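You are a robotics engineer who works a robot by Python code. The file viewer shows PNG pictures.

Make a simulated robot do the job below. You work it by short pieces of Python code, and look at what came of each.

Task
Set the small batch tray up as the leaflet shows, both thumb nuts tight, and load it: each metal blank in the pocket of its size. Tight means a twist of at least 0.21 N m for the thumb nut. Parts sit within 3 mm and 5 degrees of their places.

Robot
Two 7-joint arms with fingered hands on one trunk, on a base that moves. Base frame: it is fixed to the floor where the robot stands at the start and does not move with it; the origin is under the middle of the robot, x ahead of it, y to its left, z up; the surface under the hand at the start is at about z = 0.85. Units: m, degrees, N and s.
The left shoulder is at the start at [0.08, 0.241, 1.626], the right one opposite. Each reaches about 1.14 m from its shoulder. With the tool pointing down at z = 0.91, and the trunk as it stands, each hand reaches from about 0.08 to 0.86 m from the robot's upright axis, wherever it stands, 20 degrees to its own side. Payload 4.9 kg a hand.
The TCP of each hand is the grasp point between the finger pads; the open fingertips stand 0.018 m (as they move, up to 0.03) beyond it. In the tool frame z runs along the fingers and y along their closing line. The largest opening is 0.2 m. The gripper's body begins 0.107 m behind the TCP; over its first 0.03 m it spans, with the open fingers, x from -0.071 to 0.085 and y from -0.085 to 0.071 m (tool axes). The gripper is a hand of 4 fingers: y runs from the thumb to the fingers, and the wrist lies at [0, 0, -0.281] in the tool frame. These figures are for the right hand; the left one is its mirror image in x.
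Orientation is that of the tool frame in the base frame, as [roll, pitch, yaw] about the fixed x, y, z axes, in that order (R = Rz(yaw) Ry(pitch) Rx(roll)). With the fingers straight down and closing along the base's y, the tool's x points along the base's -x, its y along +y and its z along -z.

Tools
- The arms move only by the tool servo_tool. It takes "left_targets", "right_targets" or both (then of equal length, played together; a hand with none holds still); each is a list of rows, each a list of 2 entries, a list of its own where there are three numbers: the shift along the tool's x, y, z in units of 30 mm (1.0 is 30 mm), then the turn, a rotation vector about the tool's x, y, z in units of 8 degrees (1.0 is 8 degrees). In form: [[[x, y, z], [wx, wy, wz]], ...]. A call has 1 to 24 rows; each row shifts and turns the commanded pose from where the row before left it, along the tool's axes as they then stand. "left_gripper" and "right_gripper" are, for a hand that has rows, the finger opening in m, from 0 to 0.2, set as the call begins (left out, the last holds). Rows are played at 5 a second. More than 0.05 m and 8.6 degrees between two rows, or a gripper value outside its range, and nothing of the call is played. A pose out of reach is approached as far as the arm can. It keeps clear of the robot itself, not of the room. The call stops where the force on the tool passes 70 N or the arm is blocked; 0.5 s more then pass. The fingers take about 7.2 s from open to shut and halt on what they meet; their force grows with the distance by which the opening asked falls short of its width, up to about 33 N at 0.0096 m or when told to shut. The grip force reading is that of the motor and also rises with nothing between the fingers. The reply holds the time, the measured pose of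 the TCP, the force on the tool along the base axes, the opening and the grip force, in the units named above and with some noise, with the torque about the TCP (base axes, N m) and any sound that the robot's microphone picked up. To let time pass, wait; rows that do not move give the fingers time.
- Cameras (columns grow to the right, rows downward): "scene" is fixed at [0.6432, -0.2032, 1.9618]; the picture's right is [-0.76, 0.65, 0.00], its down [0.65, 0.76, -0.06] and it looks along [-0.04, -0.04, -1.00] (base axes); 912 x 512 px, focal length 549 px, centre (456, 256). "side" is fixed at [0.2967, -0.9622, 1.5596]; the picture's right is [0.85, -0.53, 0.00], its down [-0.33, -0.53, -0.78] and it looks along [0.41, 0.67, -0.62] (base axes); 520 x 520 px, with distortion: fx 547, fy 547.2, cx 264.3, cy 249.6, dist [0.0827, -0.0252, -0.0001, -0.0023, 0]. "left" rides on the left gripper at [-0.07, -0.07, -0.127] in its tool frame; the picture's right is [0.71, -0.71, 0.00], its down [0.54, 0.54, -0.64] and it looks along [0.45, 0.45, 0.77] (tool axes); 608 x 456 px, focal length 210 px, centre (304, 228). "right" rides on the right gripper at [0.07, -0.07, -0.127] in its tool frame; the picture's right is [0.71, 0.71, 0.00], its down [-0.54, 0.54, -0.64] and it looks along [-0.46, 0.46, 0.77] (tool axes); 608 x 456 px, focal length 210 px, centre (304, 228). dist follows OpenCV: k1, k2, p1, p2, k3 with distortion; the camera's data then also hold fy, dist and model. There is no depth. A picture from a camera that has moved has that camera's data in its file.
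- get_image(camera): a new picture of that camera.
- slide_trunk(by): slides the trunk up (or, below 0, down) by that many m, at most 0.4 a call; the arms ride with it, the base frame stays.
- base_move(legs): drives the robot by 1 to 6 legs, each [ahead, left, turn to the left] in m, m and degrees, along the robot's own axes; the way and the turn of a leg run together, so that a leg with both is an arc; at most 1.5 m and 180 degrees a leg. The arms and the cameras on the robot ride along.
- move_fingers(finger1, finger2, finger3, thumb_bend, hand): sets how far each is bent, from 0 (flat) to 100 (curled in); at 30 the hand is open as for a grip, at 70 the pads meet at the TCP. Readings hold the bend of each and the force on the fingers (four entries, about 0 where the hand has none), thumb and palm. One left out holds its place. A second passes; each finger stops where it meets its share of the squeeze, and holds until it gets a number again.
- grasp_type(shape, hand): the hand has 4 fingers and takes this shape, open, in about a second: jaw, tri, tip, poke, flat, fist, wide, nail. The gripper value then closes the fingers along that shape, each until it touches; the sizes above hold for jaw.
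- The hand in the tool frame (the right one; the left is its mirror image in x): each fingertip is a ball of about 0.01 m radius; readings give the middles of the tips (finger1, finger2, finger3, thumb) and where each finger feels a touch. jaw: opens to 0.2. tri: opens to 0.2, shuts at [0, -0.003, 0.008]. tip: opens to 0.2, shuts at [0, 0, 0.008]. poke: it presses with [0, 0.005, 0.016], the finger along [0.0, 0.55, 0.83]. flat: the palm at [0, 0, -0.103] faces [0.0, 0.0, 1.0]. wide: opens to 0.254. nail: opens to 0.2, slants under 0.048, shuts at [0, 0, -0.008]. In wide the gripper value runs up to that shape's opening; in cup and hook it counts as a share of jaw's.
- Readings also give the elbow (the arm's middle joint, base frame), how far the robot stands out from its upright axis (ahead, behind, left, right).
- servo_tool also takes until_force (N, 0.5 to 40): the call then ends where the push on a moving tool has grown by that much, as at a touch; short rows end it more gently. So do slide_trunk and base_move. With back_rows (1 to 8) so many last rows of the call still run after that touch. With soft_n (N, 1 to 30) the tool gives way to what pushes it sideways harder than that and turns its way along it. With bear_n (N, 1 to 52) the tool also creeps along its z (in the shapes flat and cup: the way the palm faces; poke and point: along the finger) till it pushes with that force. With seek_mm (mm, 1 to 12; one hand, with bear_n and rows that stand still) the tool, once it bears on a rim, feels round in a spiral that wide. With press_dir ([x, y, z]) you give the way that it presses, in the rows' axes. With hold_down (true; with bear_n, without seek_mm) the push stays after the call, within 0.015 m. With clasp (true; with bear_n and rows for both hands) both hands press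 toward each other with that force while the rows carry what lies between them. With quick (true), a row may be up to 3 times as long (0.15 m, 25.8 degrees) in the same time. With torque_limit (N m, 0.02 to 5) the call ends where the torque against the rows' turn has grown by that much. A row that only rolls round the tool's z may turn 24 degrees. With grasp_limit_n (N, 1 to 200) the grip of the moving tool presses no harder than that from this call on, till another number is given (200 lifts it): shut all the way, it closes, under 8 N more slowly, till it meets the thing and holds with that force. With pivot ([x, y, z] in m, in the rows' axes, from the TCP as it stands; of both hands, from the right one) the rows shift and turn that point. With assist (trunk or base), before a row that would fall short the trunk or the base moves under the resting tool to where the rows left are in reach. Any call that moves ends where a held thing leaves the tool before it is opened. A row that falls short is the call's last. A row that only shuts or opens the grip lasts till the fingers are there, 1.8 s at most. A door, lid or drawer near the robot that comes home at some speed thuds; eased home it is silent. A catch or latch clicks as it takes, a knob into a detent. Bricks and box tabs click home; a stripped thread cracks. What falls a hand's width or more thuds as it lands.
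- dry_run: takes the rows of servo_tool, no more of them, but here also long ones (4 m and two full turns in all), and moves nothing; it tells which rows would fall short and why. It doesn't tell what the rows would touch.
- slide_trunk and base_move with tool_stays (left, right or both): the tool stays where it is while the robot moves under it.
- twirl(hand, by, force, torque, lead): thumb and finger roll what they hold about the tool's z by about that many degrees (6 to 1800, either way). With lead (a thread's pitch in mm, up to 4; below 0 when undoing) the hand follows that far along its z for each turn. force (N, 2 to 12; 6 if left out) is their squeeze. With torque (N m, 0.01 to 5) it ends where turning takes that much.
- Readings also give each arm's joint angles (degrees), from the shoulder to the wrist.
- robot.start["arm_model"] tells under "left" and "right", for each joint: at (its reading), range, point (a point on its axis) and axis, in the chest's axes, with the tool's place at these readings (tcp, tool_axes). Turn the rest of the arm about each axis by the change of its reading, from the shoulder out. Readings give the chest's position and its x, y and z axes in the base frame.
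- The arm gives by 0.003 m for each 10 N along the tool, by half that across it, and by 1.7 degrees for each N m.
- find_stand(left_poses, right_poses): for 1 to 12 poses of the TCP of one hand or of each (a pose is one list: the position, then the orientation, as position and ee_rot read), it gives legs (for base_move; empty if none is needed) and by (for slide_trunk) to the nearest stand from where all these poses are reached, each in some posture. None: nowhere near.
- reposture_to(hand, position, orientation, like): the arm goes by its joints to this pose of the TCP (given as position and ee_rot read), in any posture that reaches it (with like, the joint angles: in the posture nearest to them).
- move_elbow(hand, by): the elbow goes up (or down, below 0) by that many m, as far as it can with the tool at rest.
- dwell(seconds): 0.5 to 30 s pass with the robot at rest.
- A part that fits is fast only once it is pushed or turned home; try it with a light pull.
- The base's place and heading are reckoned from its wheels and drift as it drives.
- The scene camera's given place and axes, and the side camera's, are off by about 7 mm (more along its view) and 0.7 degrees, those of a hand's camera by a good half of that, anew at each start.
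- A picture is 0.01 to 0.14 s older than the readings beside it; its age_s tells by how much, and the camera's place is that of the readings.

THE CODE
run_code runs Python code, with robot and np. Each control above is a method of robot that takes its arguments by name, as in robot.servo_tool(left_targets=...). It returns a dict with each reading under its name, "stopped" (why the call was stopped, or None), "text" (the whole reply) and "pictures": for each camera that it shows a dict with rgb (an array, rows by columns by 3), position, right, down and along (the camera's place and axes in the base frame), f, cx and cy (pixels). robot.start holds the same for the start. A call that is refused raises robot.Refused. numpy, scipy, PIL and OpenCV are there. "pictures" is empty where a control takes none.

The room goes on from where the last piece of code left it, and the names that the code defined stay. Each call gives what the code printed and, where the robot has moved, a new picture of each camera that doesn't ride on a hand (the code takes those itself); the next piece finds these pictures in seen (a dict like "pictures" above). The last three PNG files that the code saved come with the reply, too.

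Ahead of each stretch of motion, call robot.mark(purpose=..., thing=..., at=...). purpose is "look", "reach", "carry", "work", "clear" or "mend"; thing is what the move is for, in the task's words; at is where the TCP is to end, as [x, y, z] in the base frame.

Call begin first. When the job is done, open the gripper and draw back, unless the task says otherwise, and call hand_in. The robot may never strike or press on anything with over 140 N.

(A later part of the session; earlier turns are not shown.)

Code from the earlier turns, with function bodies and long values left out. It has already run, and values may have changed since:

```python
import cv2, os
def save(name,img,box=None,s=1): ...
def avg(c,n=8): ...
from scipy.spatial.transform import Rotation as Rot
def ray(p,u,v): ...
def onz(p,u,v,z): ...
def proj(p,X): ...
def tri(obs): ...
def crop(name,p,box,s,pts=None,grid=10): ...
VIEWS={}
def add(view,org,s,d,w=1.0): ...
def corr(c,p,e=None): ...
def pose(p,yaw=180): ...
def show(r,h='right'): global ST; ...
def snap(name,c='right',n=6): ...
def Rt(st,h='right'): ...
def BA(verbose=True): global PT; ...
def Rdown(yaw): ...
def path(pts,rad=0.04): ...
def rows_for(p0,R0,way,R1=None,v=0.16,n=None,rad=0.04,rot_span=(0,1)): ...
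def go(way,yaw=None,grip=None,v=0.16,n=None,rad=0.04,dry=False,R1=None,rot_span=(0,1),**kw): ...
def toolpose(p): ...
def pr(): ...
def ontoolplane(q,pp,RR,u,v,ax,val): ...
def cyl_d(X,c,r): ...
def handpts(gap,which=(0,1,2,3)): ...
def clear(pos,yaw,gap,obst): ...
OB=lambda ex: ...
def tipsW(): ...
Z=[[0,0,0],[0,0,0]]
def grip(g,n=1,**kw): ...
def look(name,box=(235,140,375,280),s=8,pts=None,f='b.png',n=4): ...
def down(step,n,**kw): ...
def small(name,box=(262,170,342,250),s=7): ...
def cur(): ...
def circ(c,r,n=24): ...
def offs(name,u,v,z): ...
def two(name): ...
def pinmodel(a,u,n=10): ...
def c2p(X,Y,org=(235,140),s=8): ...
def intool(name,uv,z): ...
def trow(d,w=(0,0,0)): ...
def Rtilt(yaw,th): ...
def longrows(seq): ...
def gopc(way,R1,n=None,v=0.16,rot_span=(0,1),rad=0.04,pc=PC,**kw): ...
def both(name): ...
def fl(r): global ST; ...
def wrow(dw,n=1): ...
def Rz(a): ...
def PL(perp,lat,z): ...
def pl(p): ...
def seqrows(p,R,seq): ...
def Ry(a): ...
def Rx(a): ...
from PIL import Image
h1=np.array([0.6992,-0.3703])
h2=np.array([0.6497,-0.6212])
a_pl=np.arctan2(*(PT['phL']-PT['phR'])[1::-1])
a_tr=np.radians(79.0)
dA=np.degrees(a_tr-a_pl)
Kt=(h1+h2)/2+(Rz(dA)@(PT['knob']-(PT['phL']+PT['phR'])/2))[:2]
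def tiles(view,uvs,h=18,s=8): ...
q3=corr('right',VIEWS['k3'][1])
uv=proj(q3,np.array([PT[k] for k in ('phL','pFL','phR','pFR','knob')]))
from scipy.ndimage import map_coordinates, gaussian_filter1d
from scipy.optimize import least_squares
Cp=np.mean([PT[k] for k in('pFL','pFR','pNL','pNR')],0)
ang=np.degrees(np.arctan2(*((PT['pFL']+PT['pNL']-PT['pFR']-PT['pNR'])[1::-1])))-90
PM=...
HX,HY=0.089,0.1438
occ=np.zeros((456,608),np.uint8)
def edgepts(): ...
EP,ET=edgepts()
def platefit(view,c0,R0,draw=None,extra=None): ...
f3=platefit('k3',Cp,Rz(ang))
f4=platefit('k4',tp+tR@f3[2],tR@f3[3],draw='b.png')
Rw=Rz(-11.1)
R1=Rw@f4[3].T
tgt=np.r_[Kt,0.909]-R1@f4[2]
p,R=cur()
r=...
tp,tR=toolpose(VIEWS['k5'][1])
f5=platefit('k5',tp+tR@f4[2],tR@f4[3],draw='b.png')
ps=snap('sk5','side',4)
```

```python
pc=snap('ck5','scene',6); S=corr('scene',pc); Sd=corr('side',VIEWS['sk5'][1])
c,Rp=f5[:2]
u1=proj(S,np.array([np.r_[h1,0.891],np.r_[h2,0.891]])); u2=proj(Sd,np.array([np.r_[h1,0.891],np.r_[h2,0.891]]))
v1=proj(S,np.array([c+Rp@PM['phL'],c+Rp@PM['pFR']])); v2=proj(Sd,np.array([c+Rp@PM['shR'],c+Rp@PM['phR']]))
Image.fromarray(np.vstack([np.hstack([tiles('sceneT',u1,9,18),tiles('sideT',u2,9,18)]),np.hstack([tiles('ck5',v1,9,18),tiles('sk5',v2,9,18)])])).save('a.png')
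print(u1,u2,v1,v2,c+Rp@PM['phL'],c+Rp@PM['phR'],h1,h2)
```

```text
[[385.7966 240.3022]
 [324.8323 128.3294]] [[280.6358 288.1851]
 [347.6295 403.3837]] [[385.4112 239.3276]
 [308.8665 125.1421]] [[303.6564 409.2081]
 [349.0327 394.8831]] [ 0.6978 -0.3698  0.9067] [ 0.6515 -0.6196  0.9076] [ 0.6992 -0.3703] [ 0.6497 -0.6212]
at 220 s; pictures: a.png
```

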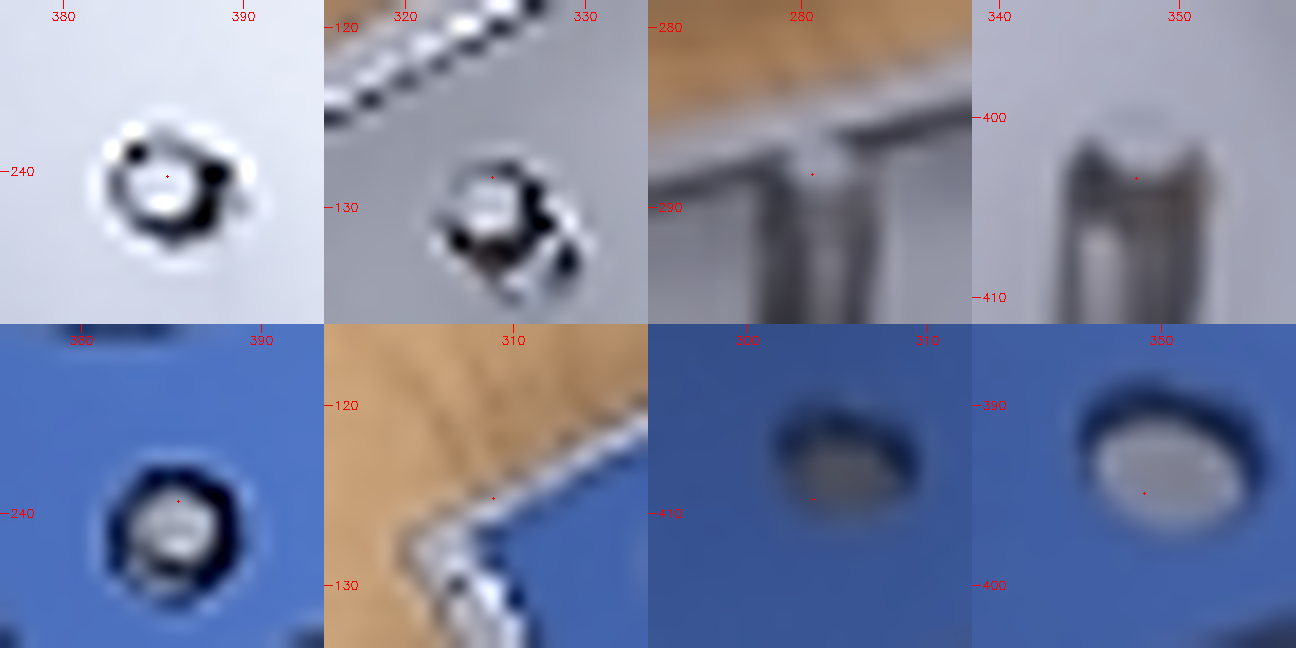

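```python
p,R=cur()
r=go([p+np.array([-0.0013,-0.0006,-0.008])],R1=Rz(-0.75)@R,n=3)
r=down(0.002,6,until_force=3); print(r.get('right_touch'),r.get('heard'))
q=look('k6',box=(0,0,608,456),s=2,f='b.png',n=3)
tp,tR=toolpose(VIEWS['k6'][1]); f6=platefit('k6',tp+tR@f5[2],tR@f5[3],draw='b.png')
ps=snap('sk6','side',4); crop('a.png',corr('side',ps),(175,260,395,480),5)
```

```text
t 221.5 stop None | pos [0.6065, -0.483, 0.9225] [-179.0, -1.0, 66.6] F [0.1, 0.2, -5.8] T [0.0, 0.01, 0.02] gap 0.0104 grip 16.5
   tips [[0.0146, -0.0007, 0.008], [0.0002, 0.0136, 0.0075], [-0.0145, 0.0001, 0.0081], [-0.0001, -0.0149, 0.0076]] ff [14.8, 15.0, 12.5, 0.1, 15.3, 0.0] q [52.4, 6.2, 7.0, 98.6, 0.1, -105.8, -14.6]
t 224.0 stop None | pos [0.606, -0.4822, 0.9099] [-179.1, -1.0, 66.7] F [1.6, 1.7, -6.4] T [-0.03, -0.05, 0.01] gap 0.0104 grip 16.2
   tips [[0.0146, -0.0007, 0.008], [0.0002, 0.0136, 0.0075], [-0.0145, 0.0001, 0.0081], [-0.0001, -0.0149, 0.0076]] ff [15.1, 16.4, 12.6, 0.1, 15.0, 0.1] q [52.3, 5.8, 7.0, 97.5, 0.1, -104.1, -14.6]
[[0.009, -0.0007, 0.0073], [0.0006, 0.007, 0.0096], [-0.0073, 0.0007, 0.008], [0.0004, -0.0076, 0.0079]] None
k6 n 150 rms 0.69 c [ 0.6069 -0.4817  0.8874] rpy [ -1.36  -1.29 -11.38] | tool [ 0.7 -0.4 22.5]
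at 224 s; pictures: scene, side, b.png, a.png
```

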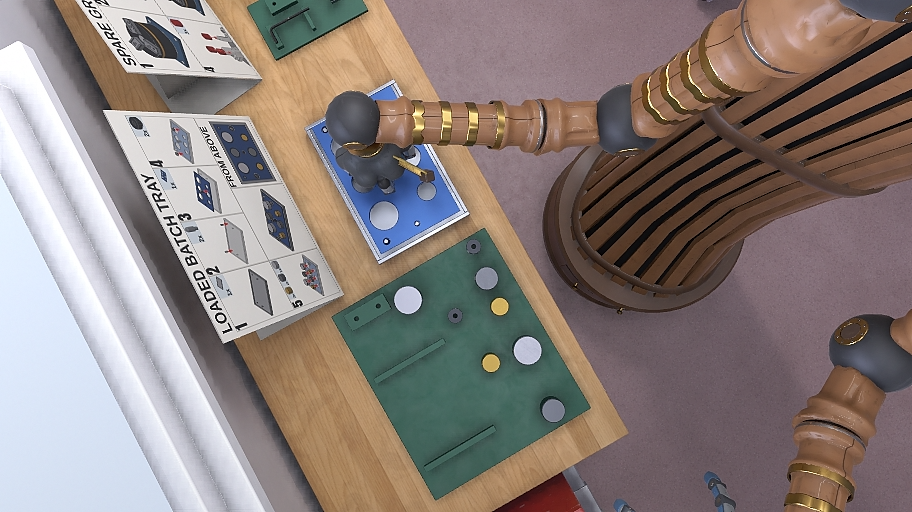

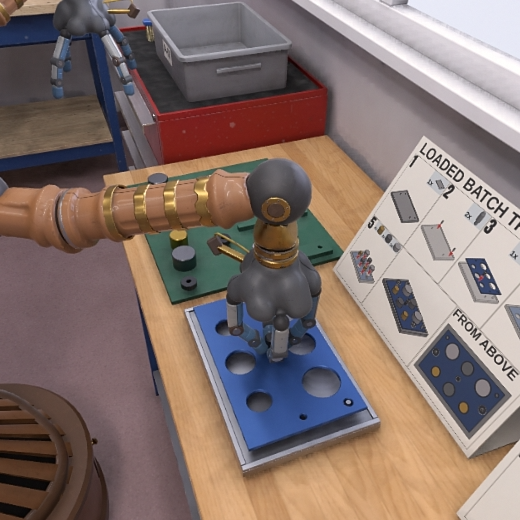

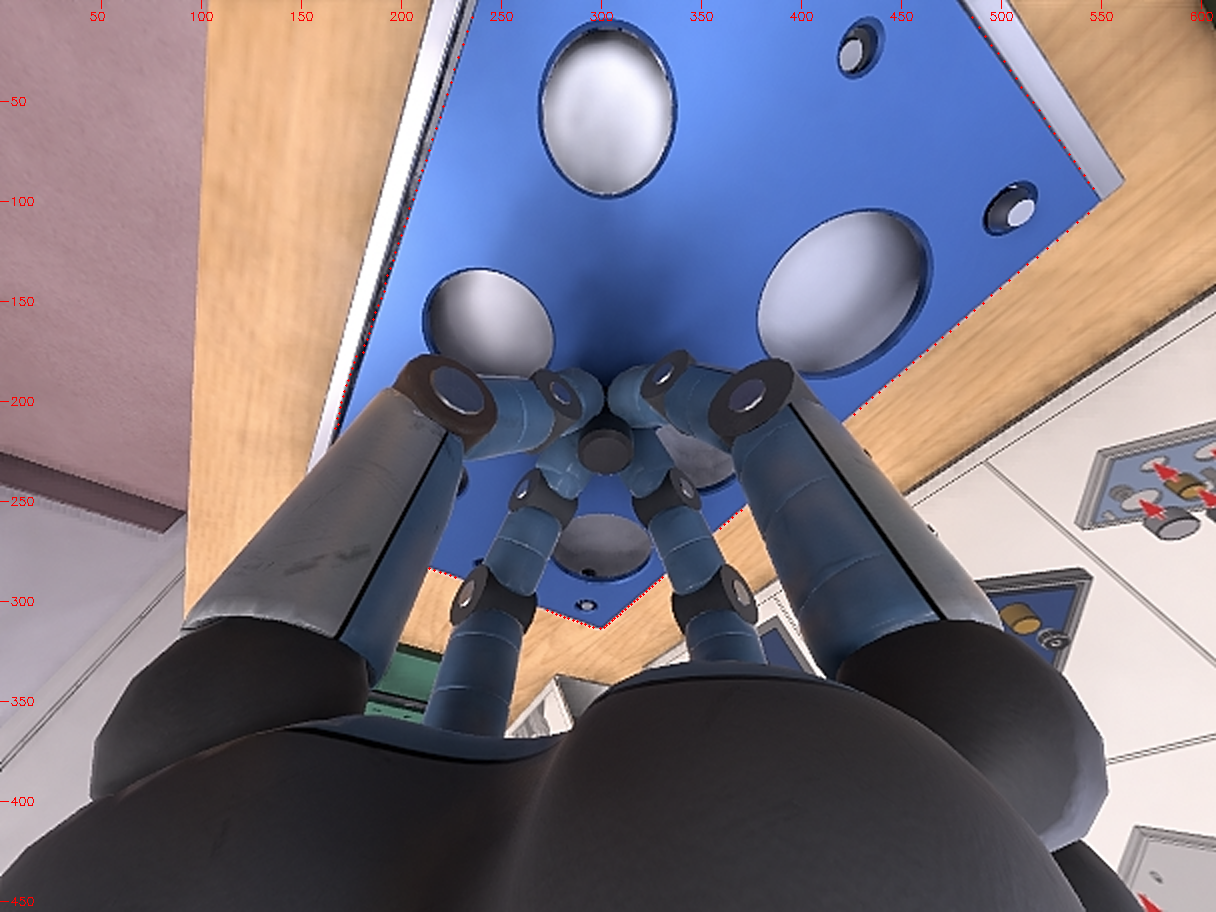

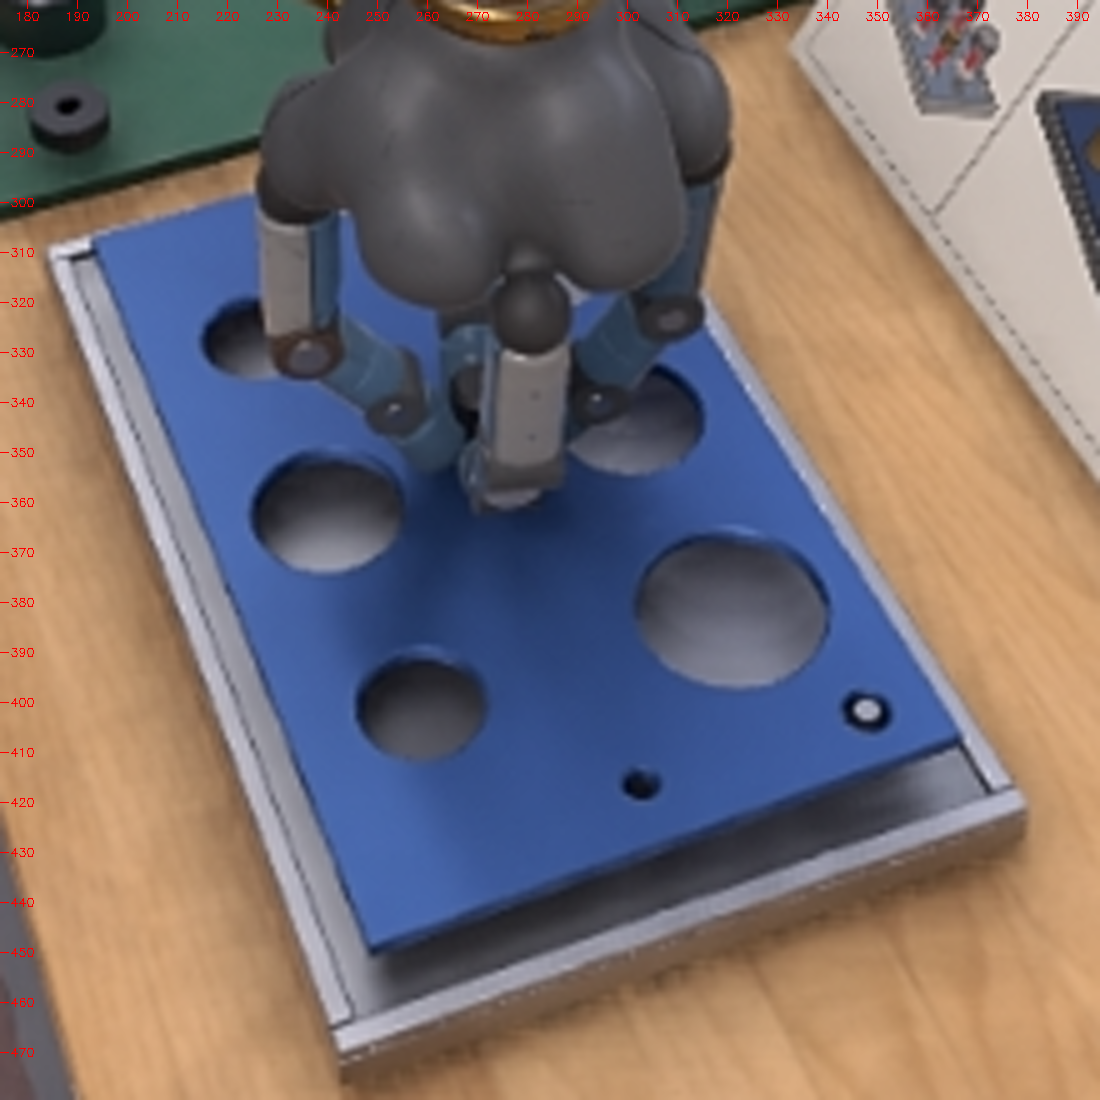

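```python
r=show(robot.servo_tool(right_targets=wrow([0.0008,0.0007,-0.002],1)+wrow([0,0,-0.021],9),until_force=9)); print(r.get('right_touch'),r.get('heard'))
q=look('k7',box=(0,0,608,456),s=2,f='b.png',n=4)
tp,tR=toolpose(VIEWS['k7'][1]); f7=platefit('k7',tp+tR@f5[2],Rz(-11.1),draw='b.png')
ps=snap('sk7','side',4); crop('a.png',corr('side',ps),(175,260,395,480),5)
```

```text
t 226.6 stop stopped in row 10 (right hand): the force on the tool changed by as much as was asked; the commanded pose now lies on the row's line, as far along as the tool got | pos [0.6077, -0.4828, 0.8949] [-178.9, -0.9, 66.8] F [-2.6, -2.4, -4.7] T [-0.04, 0.02, 0.04] gap 0.0104 grip 16.0
   tips [[0.0146, -0.0007, 0.008], [0.0002, 0.0136, 0.0075], [-0.0145, 0.0001, 0.0081], [-0.0001, -0.0149, 0.0076]] ff [14.9, 15.5, 12.9, 0.0, 16.3, 0.1] q [52.1, 5.8, 7.2, 95.2, 0.0, -102.0, -14.5]
[[0.0079, 0.0002, 0.0082], [-0.0007, 0.0069, 0.007], [-0.0077, -0.0008, 0.0078], [-0.0003, -0.0081, 0.0079]] None
k7 n 146 rms 0.61 c [ 0.6082 -0.4857  0.8783] rpy [ -0.45   0.17 -10.98] | tool [-1.6  1.9 16.9]
at 227 s; pictures: scene, side, b.png, a.png
```

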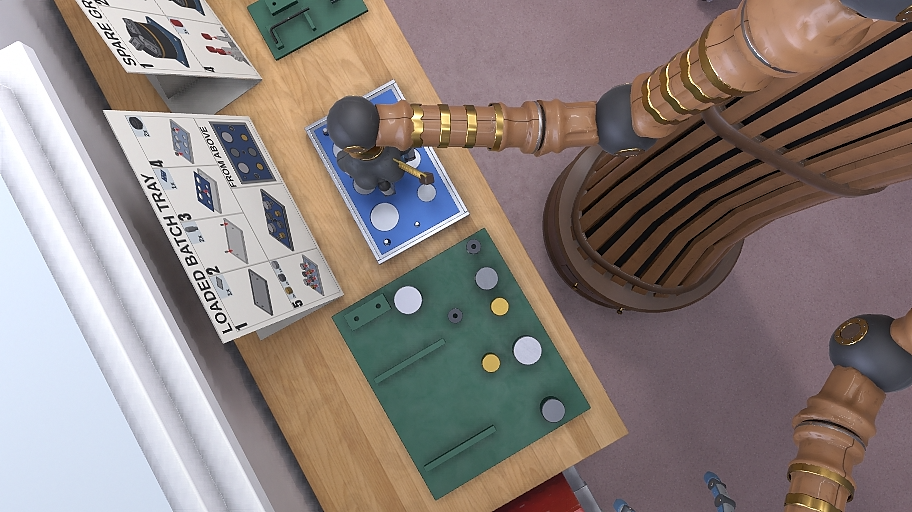

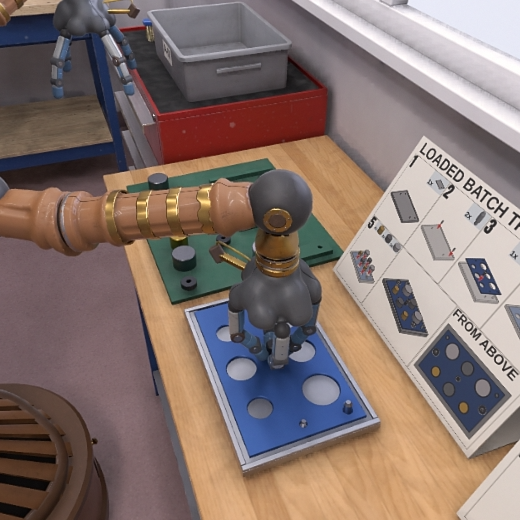

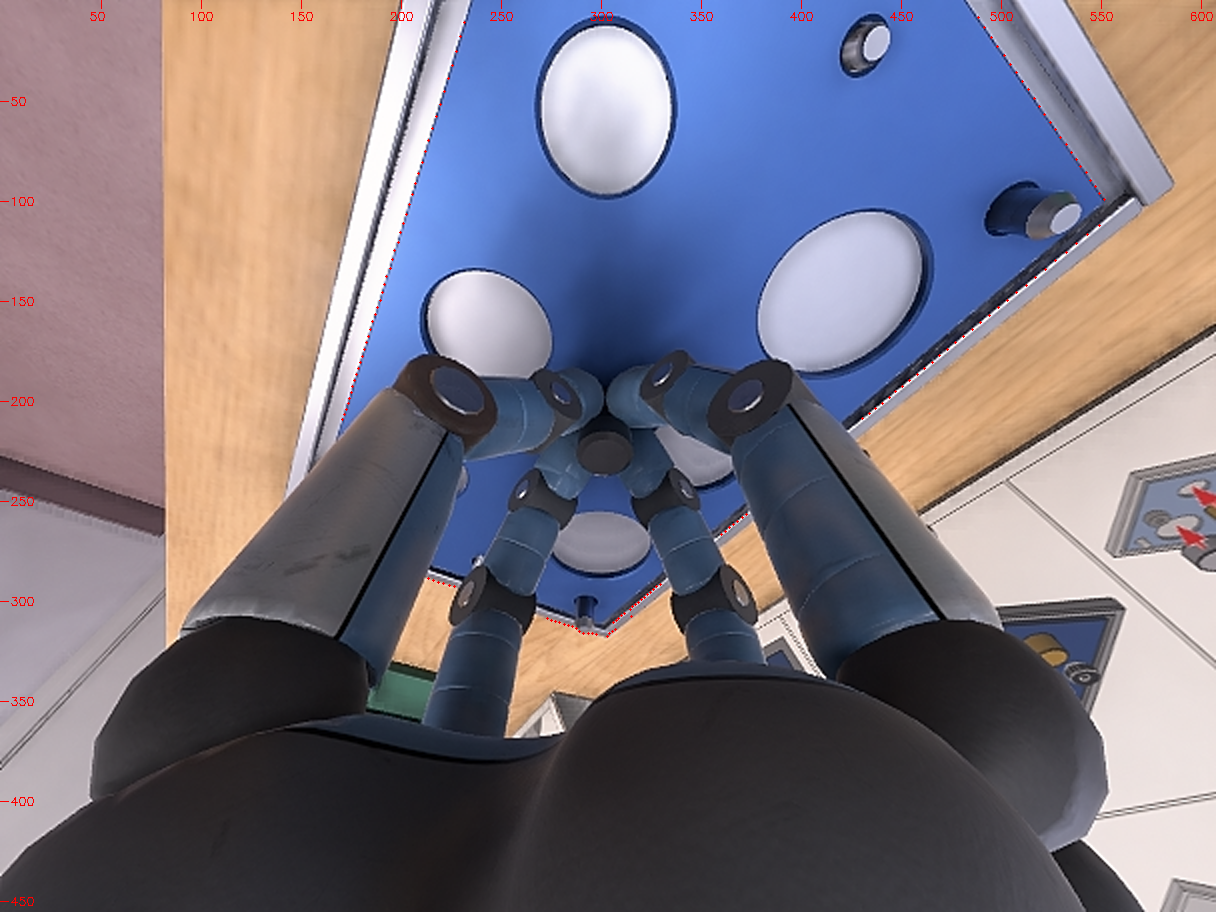

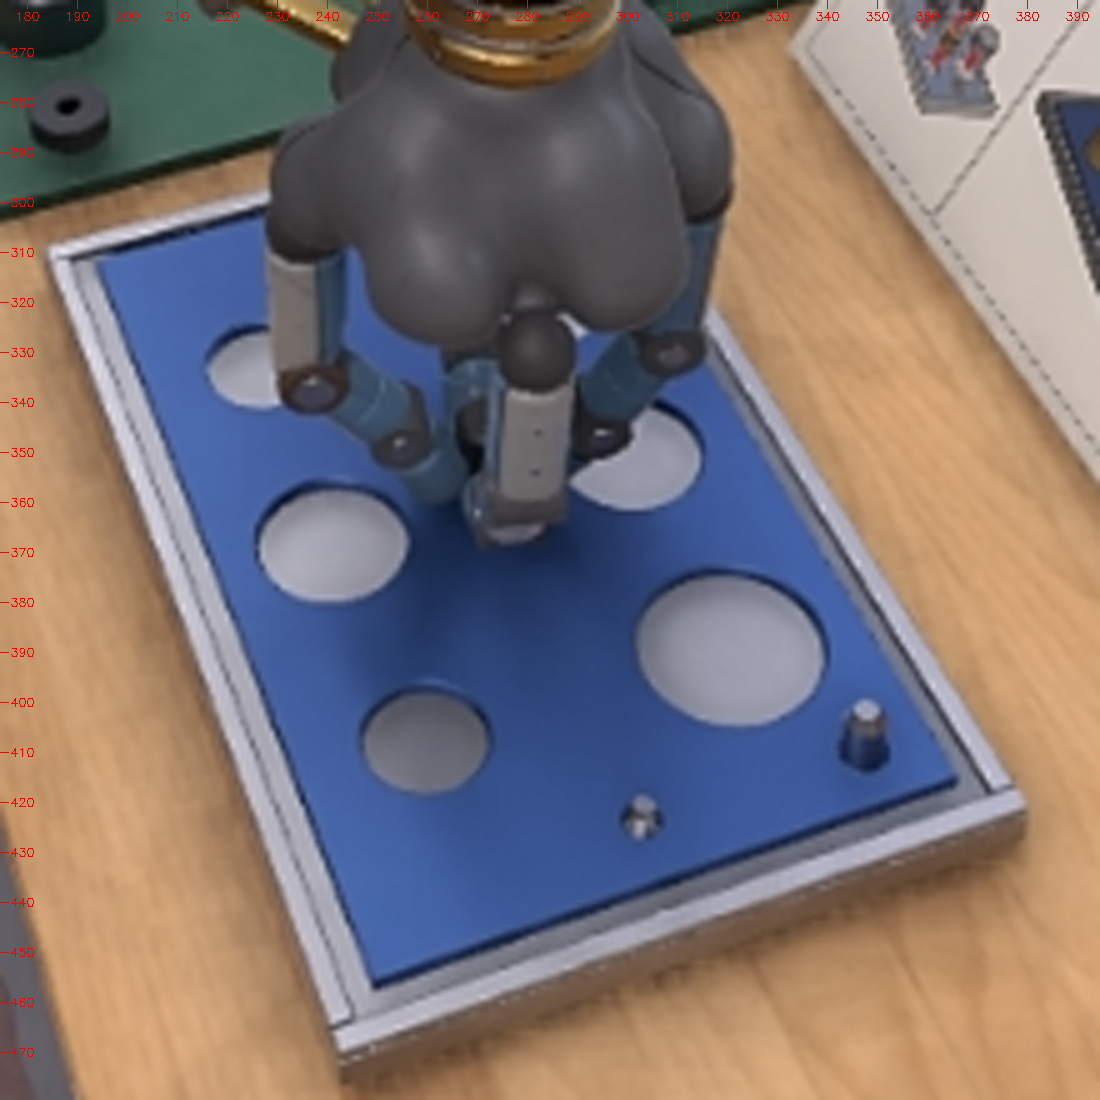

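```python
robot.mark(purpose='work',thing='blue plate',at=[0.607,-0.483,0.894])
r=show(robot.servo_tool(right_targets=wrow([-0.0007,-0.0006,-0.003],1)+[Z]*4,bear_n=6)); print(r.get('right_mean force'),r.get('heard'))
out=[]
for v,k,h,s in (('k4','nut2',25,10),('k1','nut1',25,10),('sk7','nut1',12.5,20)):
    c,pp_=VIEWS[v]; q=corr(c,pp_); u,w=proj(q,PT[k])[0]; x0=int(max(0,u-h)); y0=int(w-h)
    out.append(crop(None,q,(x0,y0,int(x0+2*h),int(y0+2*h)),s,pts=proj(q,np.r_[circ(PT[k],0.014),circ(np.r_[PT[k][:2],0.867],0.014),circ(np.r_[PT[k][:2],0.859],0.008)])))
Image.fromarray(np.hstack(out)).save('a.png')
q=look('k8',box=(400,0,560,135),s=7,f='b.png',n=4)
```

```text
t 228.1 stop None | pos [0.6075, -0.4828, 0.8947] [-179.0, -0.9, 66.8] F [-0.9, -2.5, 0.7] T [-0.04, -0.01, -0.02] gap 0.0104 grip 16.1
   tips [[0.0146, -0.0007, 0.008], [0.0002, 0.0136, 0.0075], [-0.0145, 0.0001, 0.0081], [-0.0001, -0.0149, 0.0076]] ff [15.0, 16.3, 13.1, 0.0, 16.3, 0.0] q [52.1, 5.8, 7.2, 95.2, 0.0, -101.9, -14.6]
[-1.15, -2.66, 0.57] None
at 228 s; pictures: scene, side, a.png, b.png
```

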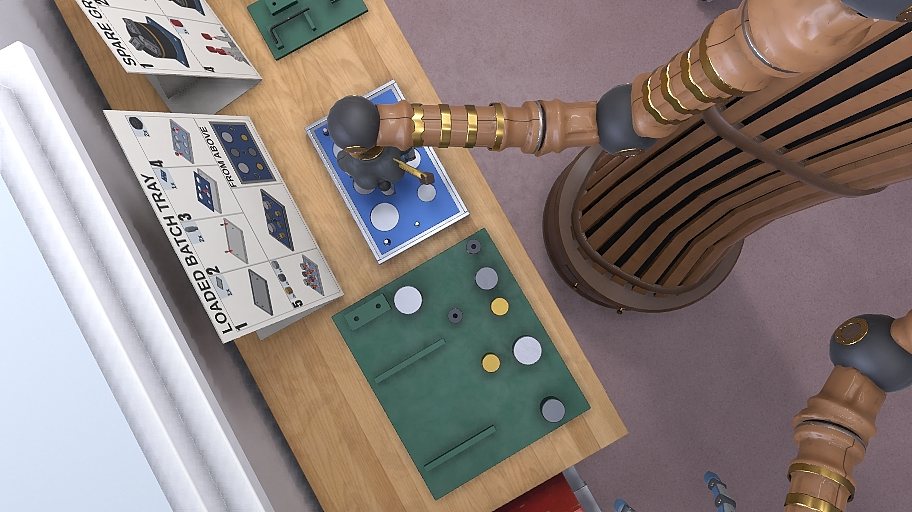

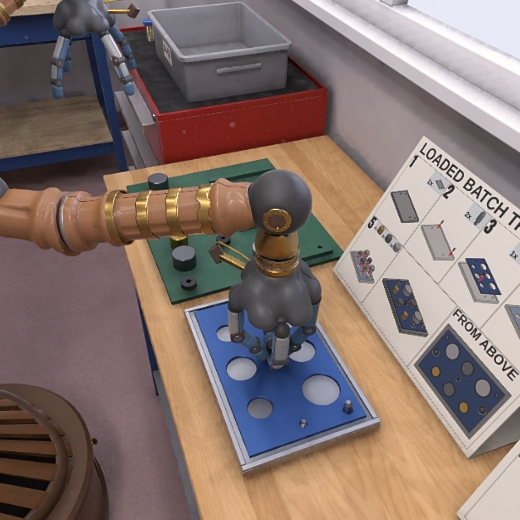

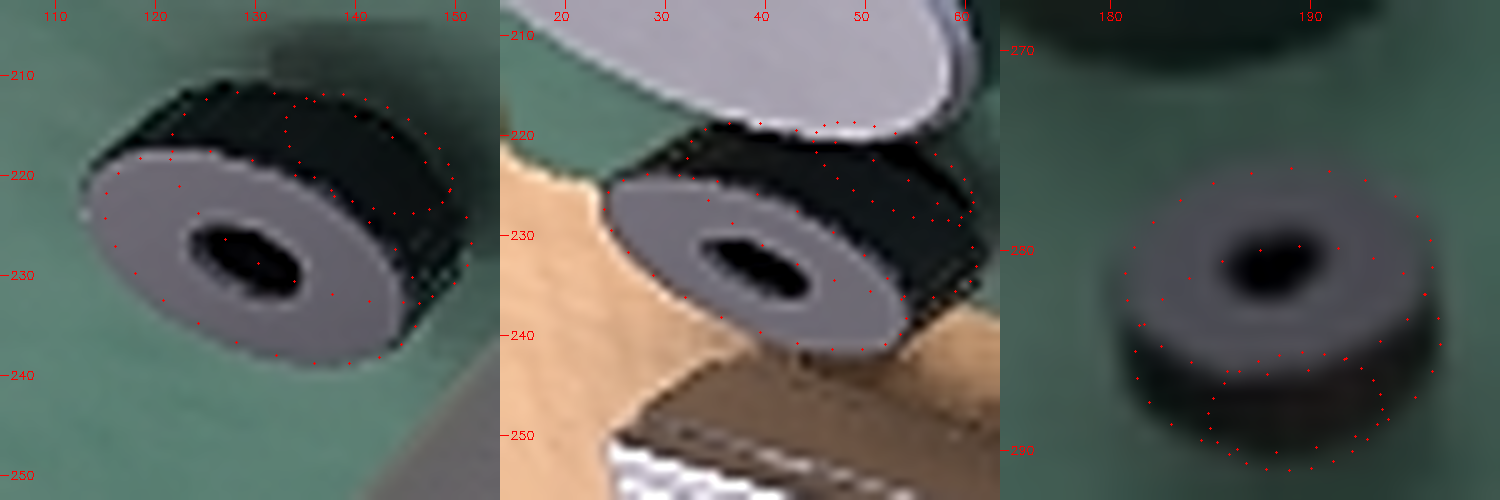

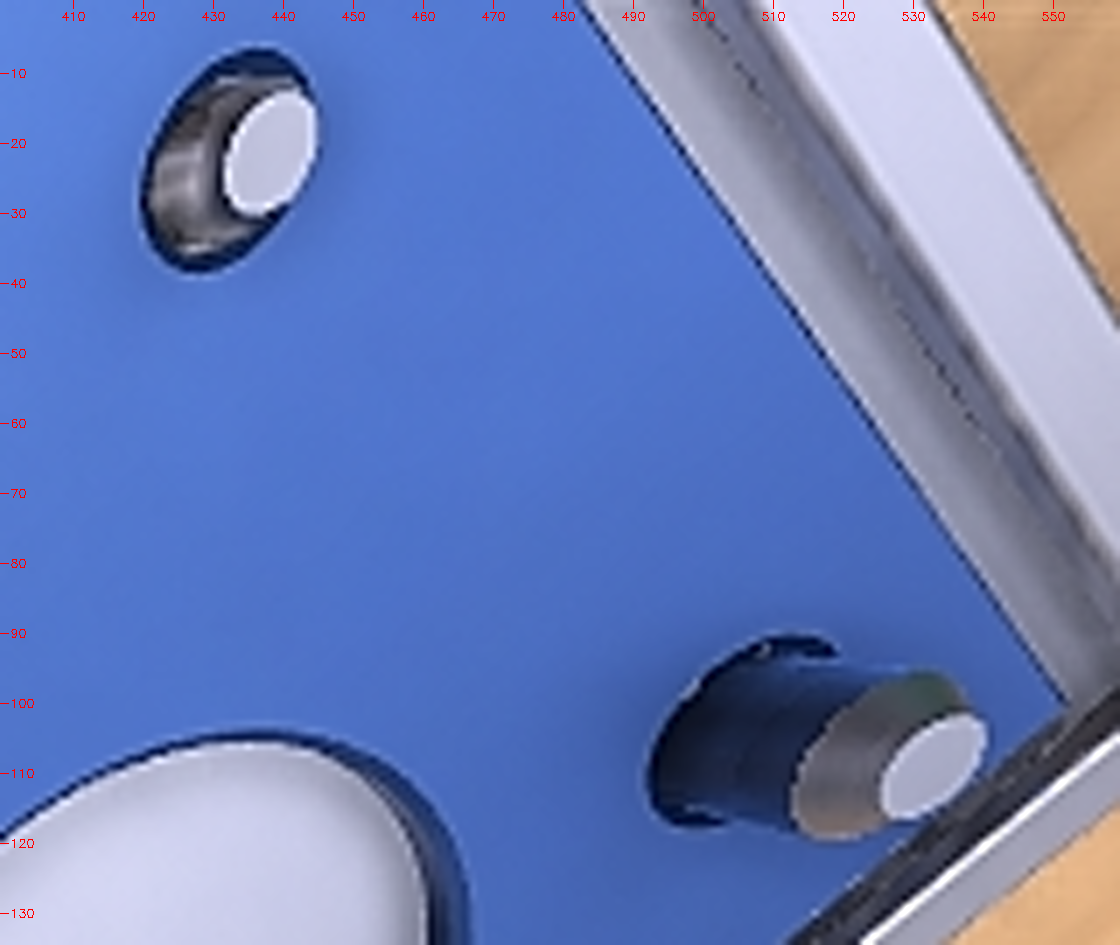

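```python
robot.mark(purpose='clear',thing='blue plate',at=[0.607,-0.483,0.94])
r=grip(0.03,n=1,grasp_limit_n=200)
n1=PT['nut1']; 
for y in (117,160,200,207): print(y,clear(np.r_[n1[:2],0.881],y,0.044,OB(['nut1'])))
robot.mark(purpose='reach',thing='thumb nut',at=[float(n1[0]),float(n1[1]),0.881])
p,R=cur()
r=go([np.r_[p[:2],0.948],np.r_[n1[:2],0.94],np.r_[n1[:2],0.910]],yaw=125,grip=0.042,n=16,rad=0.018)
q=look('u1',box=(255,150,355,250),s=10,f='c.png',n=4,pts=np.r_[circ(n1,0.014),[n1]])
ps=snap('sideU','side',6); pc=snap('sceneU','scene',6)
```

```text
t 230.0 stop None | pos [0.6075, -0.483, 0.895] [-179.0, -1.0, 66.8] F [-0.1, 0.1, -0.6] T [0.02, -0.01, 0.01] gap 0.0298 grip 0.1
   tips [[0.0245, 0.0003, 0.0083], [0.0003, 0.0252, 0.0085], [-0.0244, -0.0007, 0.0081], [0.0004, -0.0254, 0.0085]] ff [0.0, 0.1, 0.0, 0.0, 0.1, 0.1] q [52.1, 5.9, 7.3, 95.1, 0.1, -102.0, -14.6]
117 [('steel1', np.float64(13.1)), ('nut2', np.float64(63.5)), ('brass1', np.float64(67.0))]
160 [('steel1', np.float64(-12.0)), ('brass1', np.float64(41.8)), ('alu1', np.float64(71.5))]
200 [('steel1', np.float64(7.7)), ('brass1', np.float64(60.7)), ('nut2', np.float64(65.8))]
207 [('steel1', np.float64(13.1)), ('nut2', np.float64(63.5)), ('brass1', np.float64(67.0))]
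t 234.3 stop None | pos [0.5734, -0.2495, 0.9061] [-179.7, -0.2, 124.8] F [0.3, -0.6, 0.5] T [0.03, 0.03, -0.01] gap 0.0421 grip 0.1
   tips [[0.0307, -0.0002, 0.0088], [0.0006, 0.0314, 0.0077], [-0.0318, 0.0003, 0.0081], [-0.0001, -0.0304, 0.0073]] ff [0.1, 0.0, 0.1, 0.0, 0.0, 0.0] q [36.3, -10.7, -4.2, 114.0, -0.8, -103.5, -45.9]
at 234 s; pictures: scene, side, c.png
```

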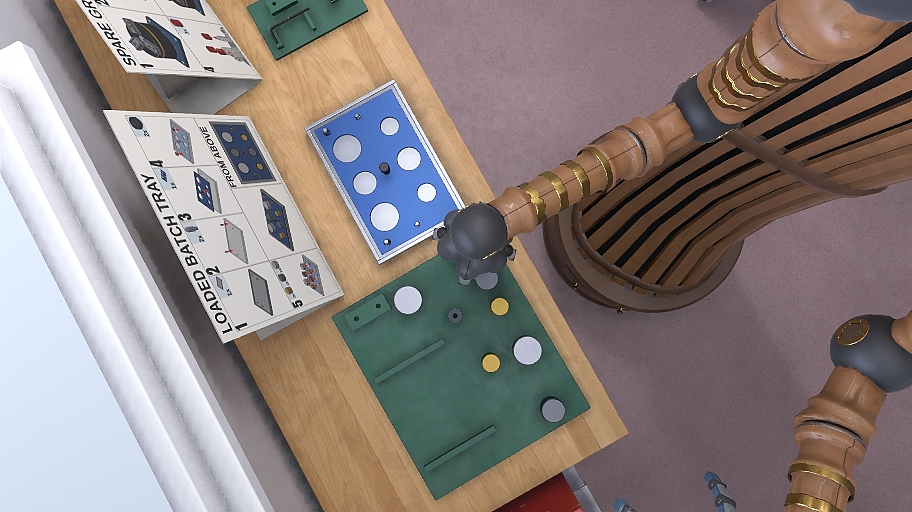

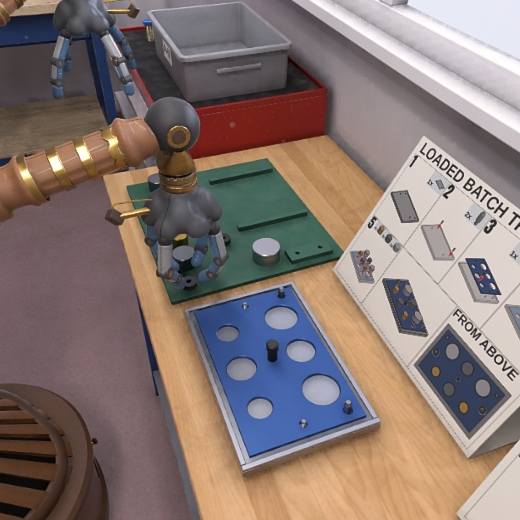

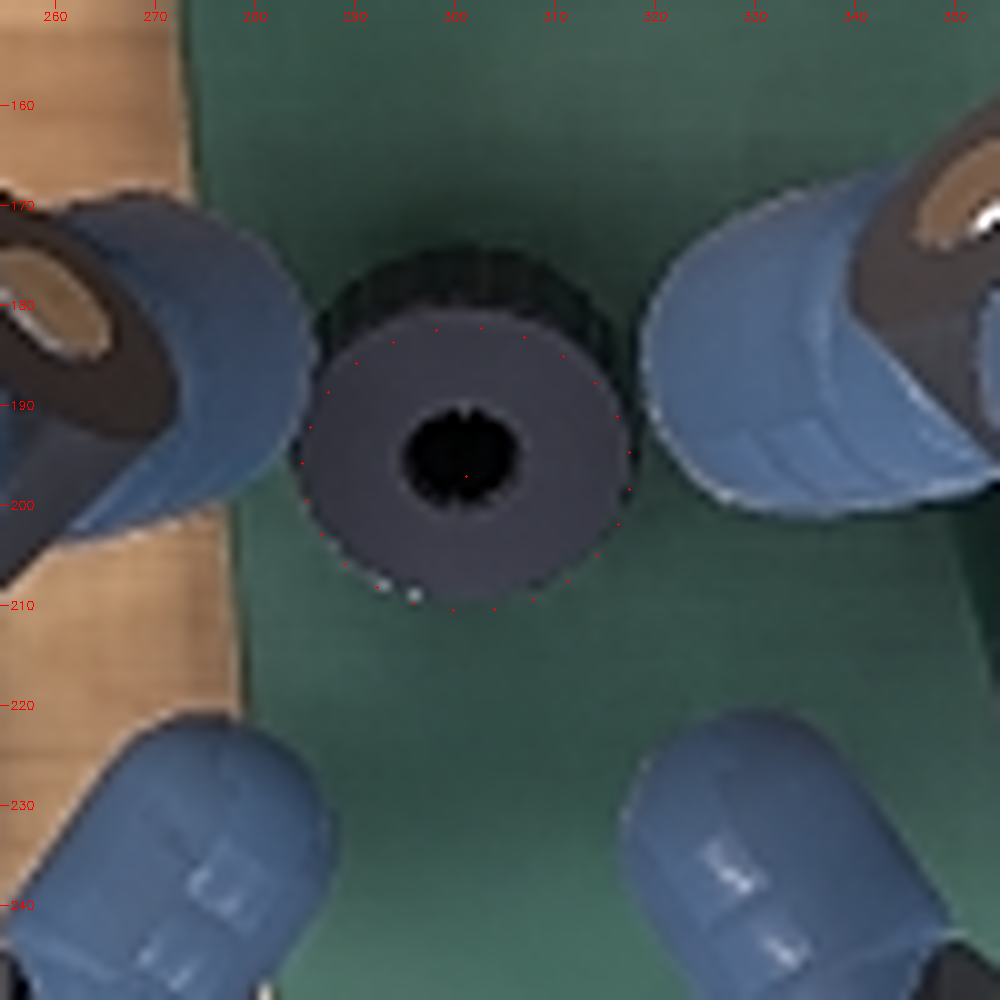

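```python
o=offs('u1',300.7,195.2,0.877); p,R=cur(); print(o,p)
r=go([np.r_[p[:2]+o[:2],0.8815]],yaw=122,n=4)
q=look('u2',box=(255,165,355,265),s=10,f='c.png',n=4,pts=np.r_[circ(np.r_[p[:2]+o[:2],0.877],0.014),[np.r_[cur()[0][:2],0.877]]])
```

```text
[-0.0016 -0.0009 -0.0301] [ 0.5735 -0.2504  0.9066]
t 235.3 stop None | pos [0.5723, -0.2513, 0.8822] [179.8, 0.3, 122.4] F [0.0, 0.0, 0.0] T [0.0, 0.01, 0.01] gap 0.0421 grip 0.1
   tips [[0.0307, -0.0002, 0.0088], [0.0006, 0.0314, 0.0077], [-0.0318, 0.0003, 0.0081], [-0.0001, -0.0304, 0.0073]] ff [0.1, 0.0, 0.0, 0.0, 0.0, 0.0] q [36.5, -11.6, -4.0, 111.5, -0.9, -99.4, -43.7]
at 235 s; pictures: scene, side, c.png
```

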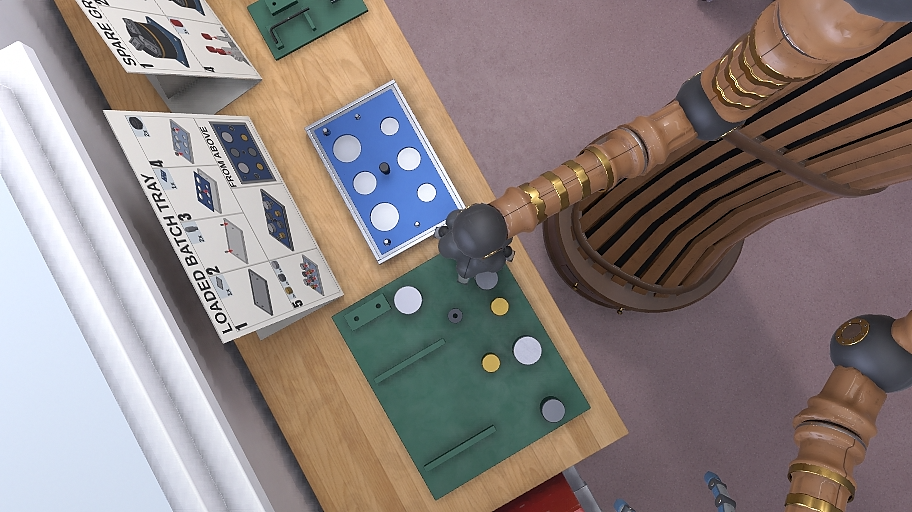

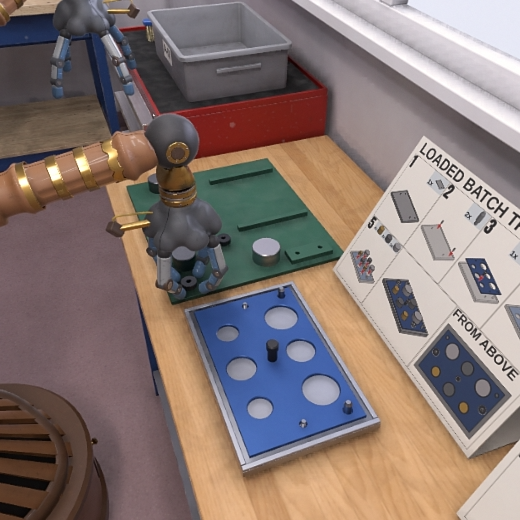

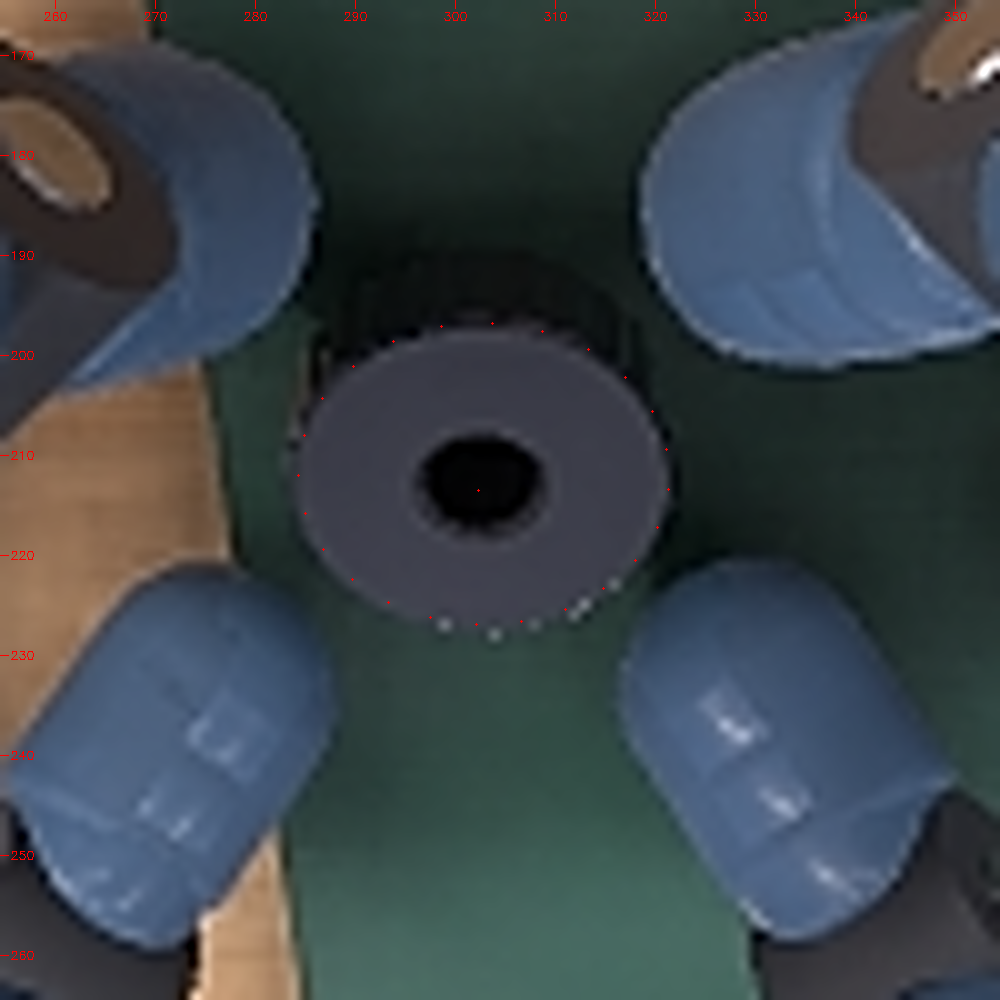

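```python
r=show(robot.servo_tool(right_targets=wrow([0,0,-0.001],1)+[Z]*5,right_gripper=0.0,grasp_limit_n=8)); print(r.get('right_touch'))
ims=[small('u3',box=(270,180,340,250),s=7)]
zg=cur()[0][2]
if min(np.array(r['right_finger forces'])[[0,1,2,4]])>=2:
    robot.mark(purpose='carry',thing='thumb nut',at=[0.582,-0.605,0.902])
    r=show(robot.servo_tool(right_targets=wrow([0,0,0.003],1)+wrow([0,0,0.014],2))); print(r.get('right_touch'))
    ims.append(small('u4',box=(270,180,340,250),s=7))
Image.fromarray(np.hstack(ims)).save('b.png'); print(zg)
```

```text
t 237.7 stop None | pos [0.5727, -0.2503, 0.8809] [179.8, 0.3, 122.4] F [-0.8, 0.8, 0.5] T [0.02, -0.01, 0.02] gap 0.0219 grip 5.9
   tips [[0.0229, 0.0002, 0.008], [-0.0002, 0.0222, 0.0093], [-0.0217, 0.0002, 0.0079], [0.0006, -0.022, 0.0085]] ff [5.8, 7.1, 4.0, 0.0, 6.9, 0.0] q [36.5, -11.6, -4.0, 111.4, -0.8, -99.2, -43.7]
[[0.0151, -0.0013, 0.0079], [0.0012, 0.0149, 0.0083], [-0.0142, 0.0007, 0.0078], [-0.0008, -0.0152, 0.0088]]
t 238.8 stop None | pos [0.5723, -0.2517, 0.8976] [179.8, 0.3, 122.4] F [-0.1, 0.8, -0.3] T [-0.03, 0.02, 0.03] gap 0.0219 grip 8.1
   tips [[0.0229, 0.0002, 0.008], [-0.0002, 0.0222, 0.0093], [-0.0218, 0.0009, 0.0081], [0.0006, -0.022, 0.0085]] ff [6.9, 8.7, 5.9, 0.1, 8.9, 0.0] q [36.4, -11.4, -4.0, 113.5, -0.8, -101.5, -43.6]
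[[0.0153, -0.0001, 0.0074], [0.0011, 0.014, 0.0091], [-0.0143, 0.0013, 0.0083], [-0.0009, -0.0136, 0.0089]]
0.880923681185251
at 239 s; pictures: scene, side, b.png
```

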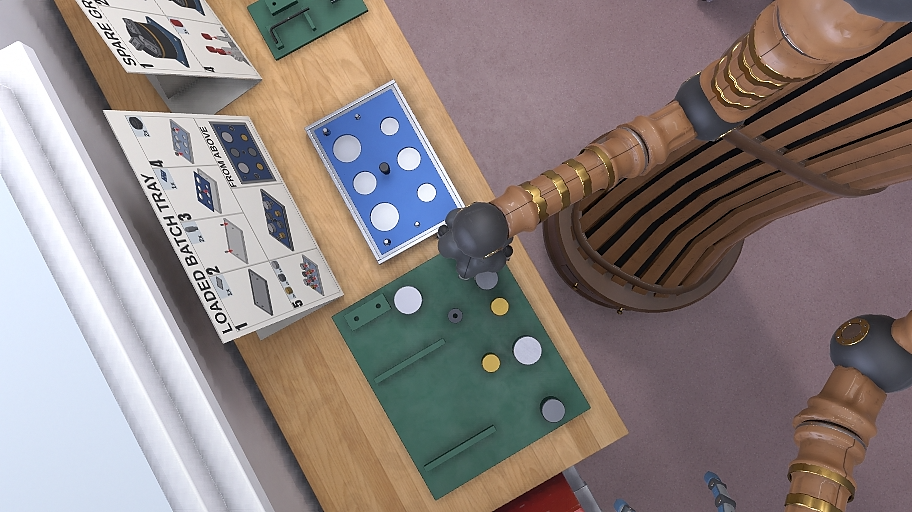

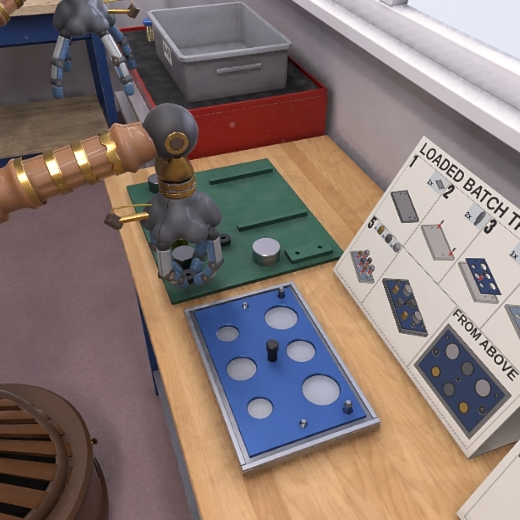

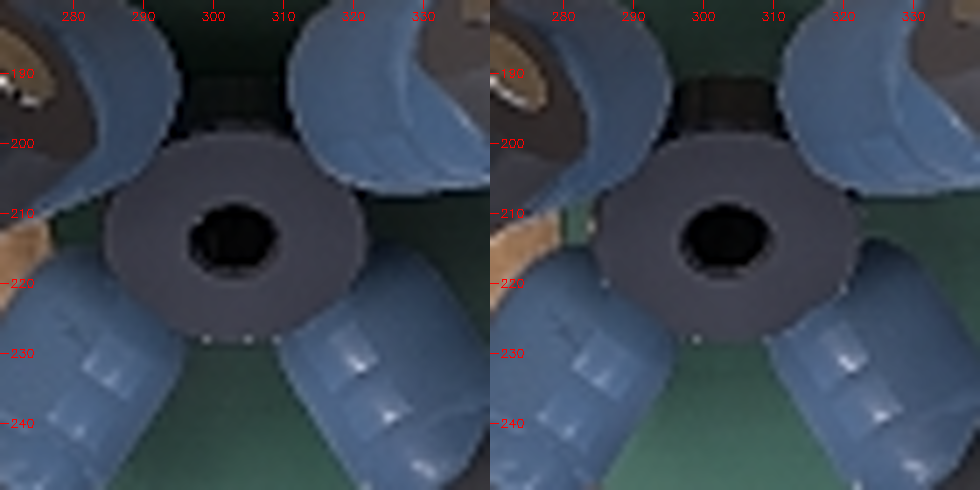

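```python
s2=np.array([0.5820,-0.6050,0.880]); p,R=cur()
r=go([np.array([p[0]-0.002,p[1]-0.03,0.946]),np.array([s2[0],s2[1]+0.02,0.946]),np.r_[s2[:2],0.931]],yaw=198,n=20,rad=0.03); print(r.get('right_touch'))
q=look('u5',box=(262,160,342,240),s=12,f='c.png',n=4,pts=[s2,np.r_[s2[:2],0.872]])
```

```text
t 243.3 stop None | pos [0.5808, -0.6053, 0.933] [179.7, -0.1, -162.3] F [0.6, 1.1, -1.0] T [0.01, 0.01, -0.02] gap 0.0219 grip 8.6
   tips [[0.0229, 0.0002, 0.008], [-0.0002, 0.0222, 0.0093], [-0.0218, 0.0009, 0.0081], [0.0006, -0.022, 0.0085]] ff [7.1, 9.5, 6.0, 0.0, 9.5, 0.0] q [58.2, 14.2, 14.6, 90.0, -3.4, -103.8, -159.5]
[[0.0163, -0.0021, 0.0076], [0.0005, 0.0157, 0.0093], [-0.0144, 0.0003, 0.0084], [-0.0015, -0.0138, 0.009]]
at 243 s; pictures: scene, side, c.png
```

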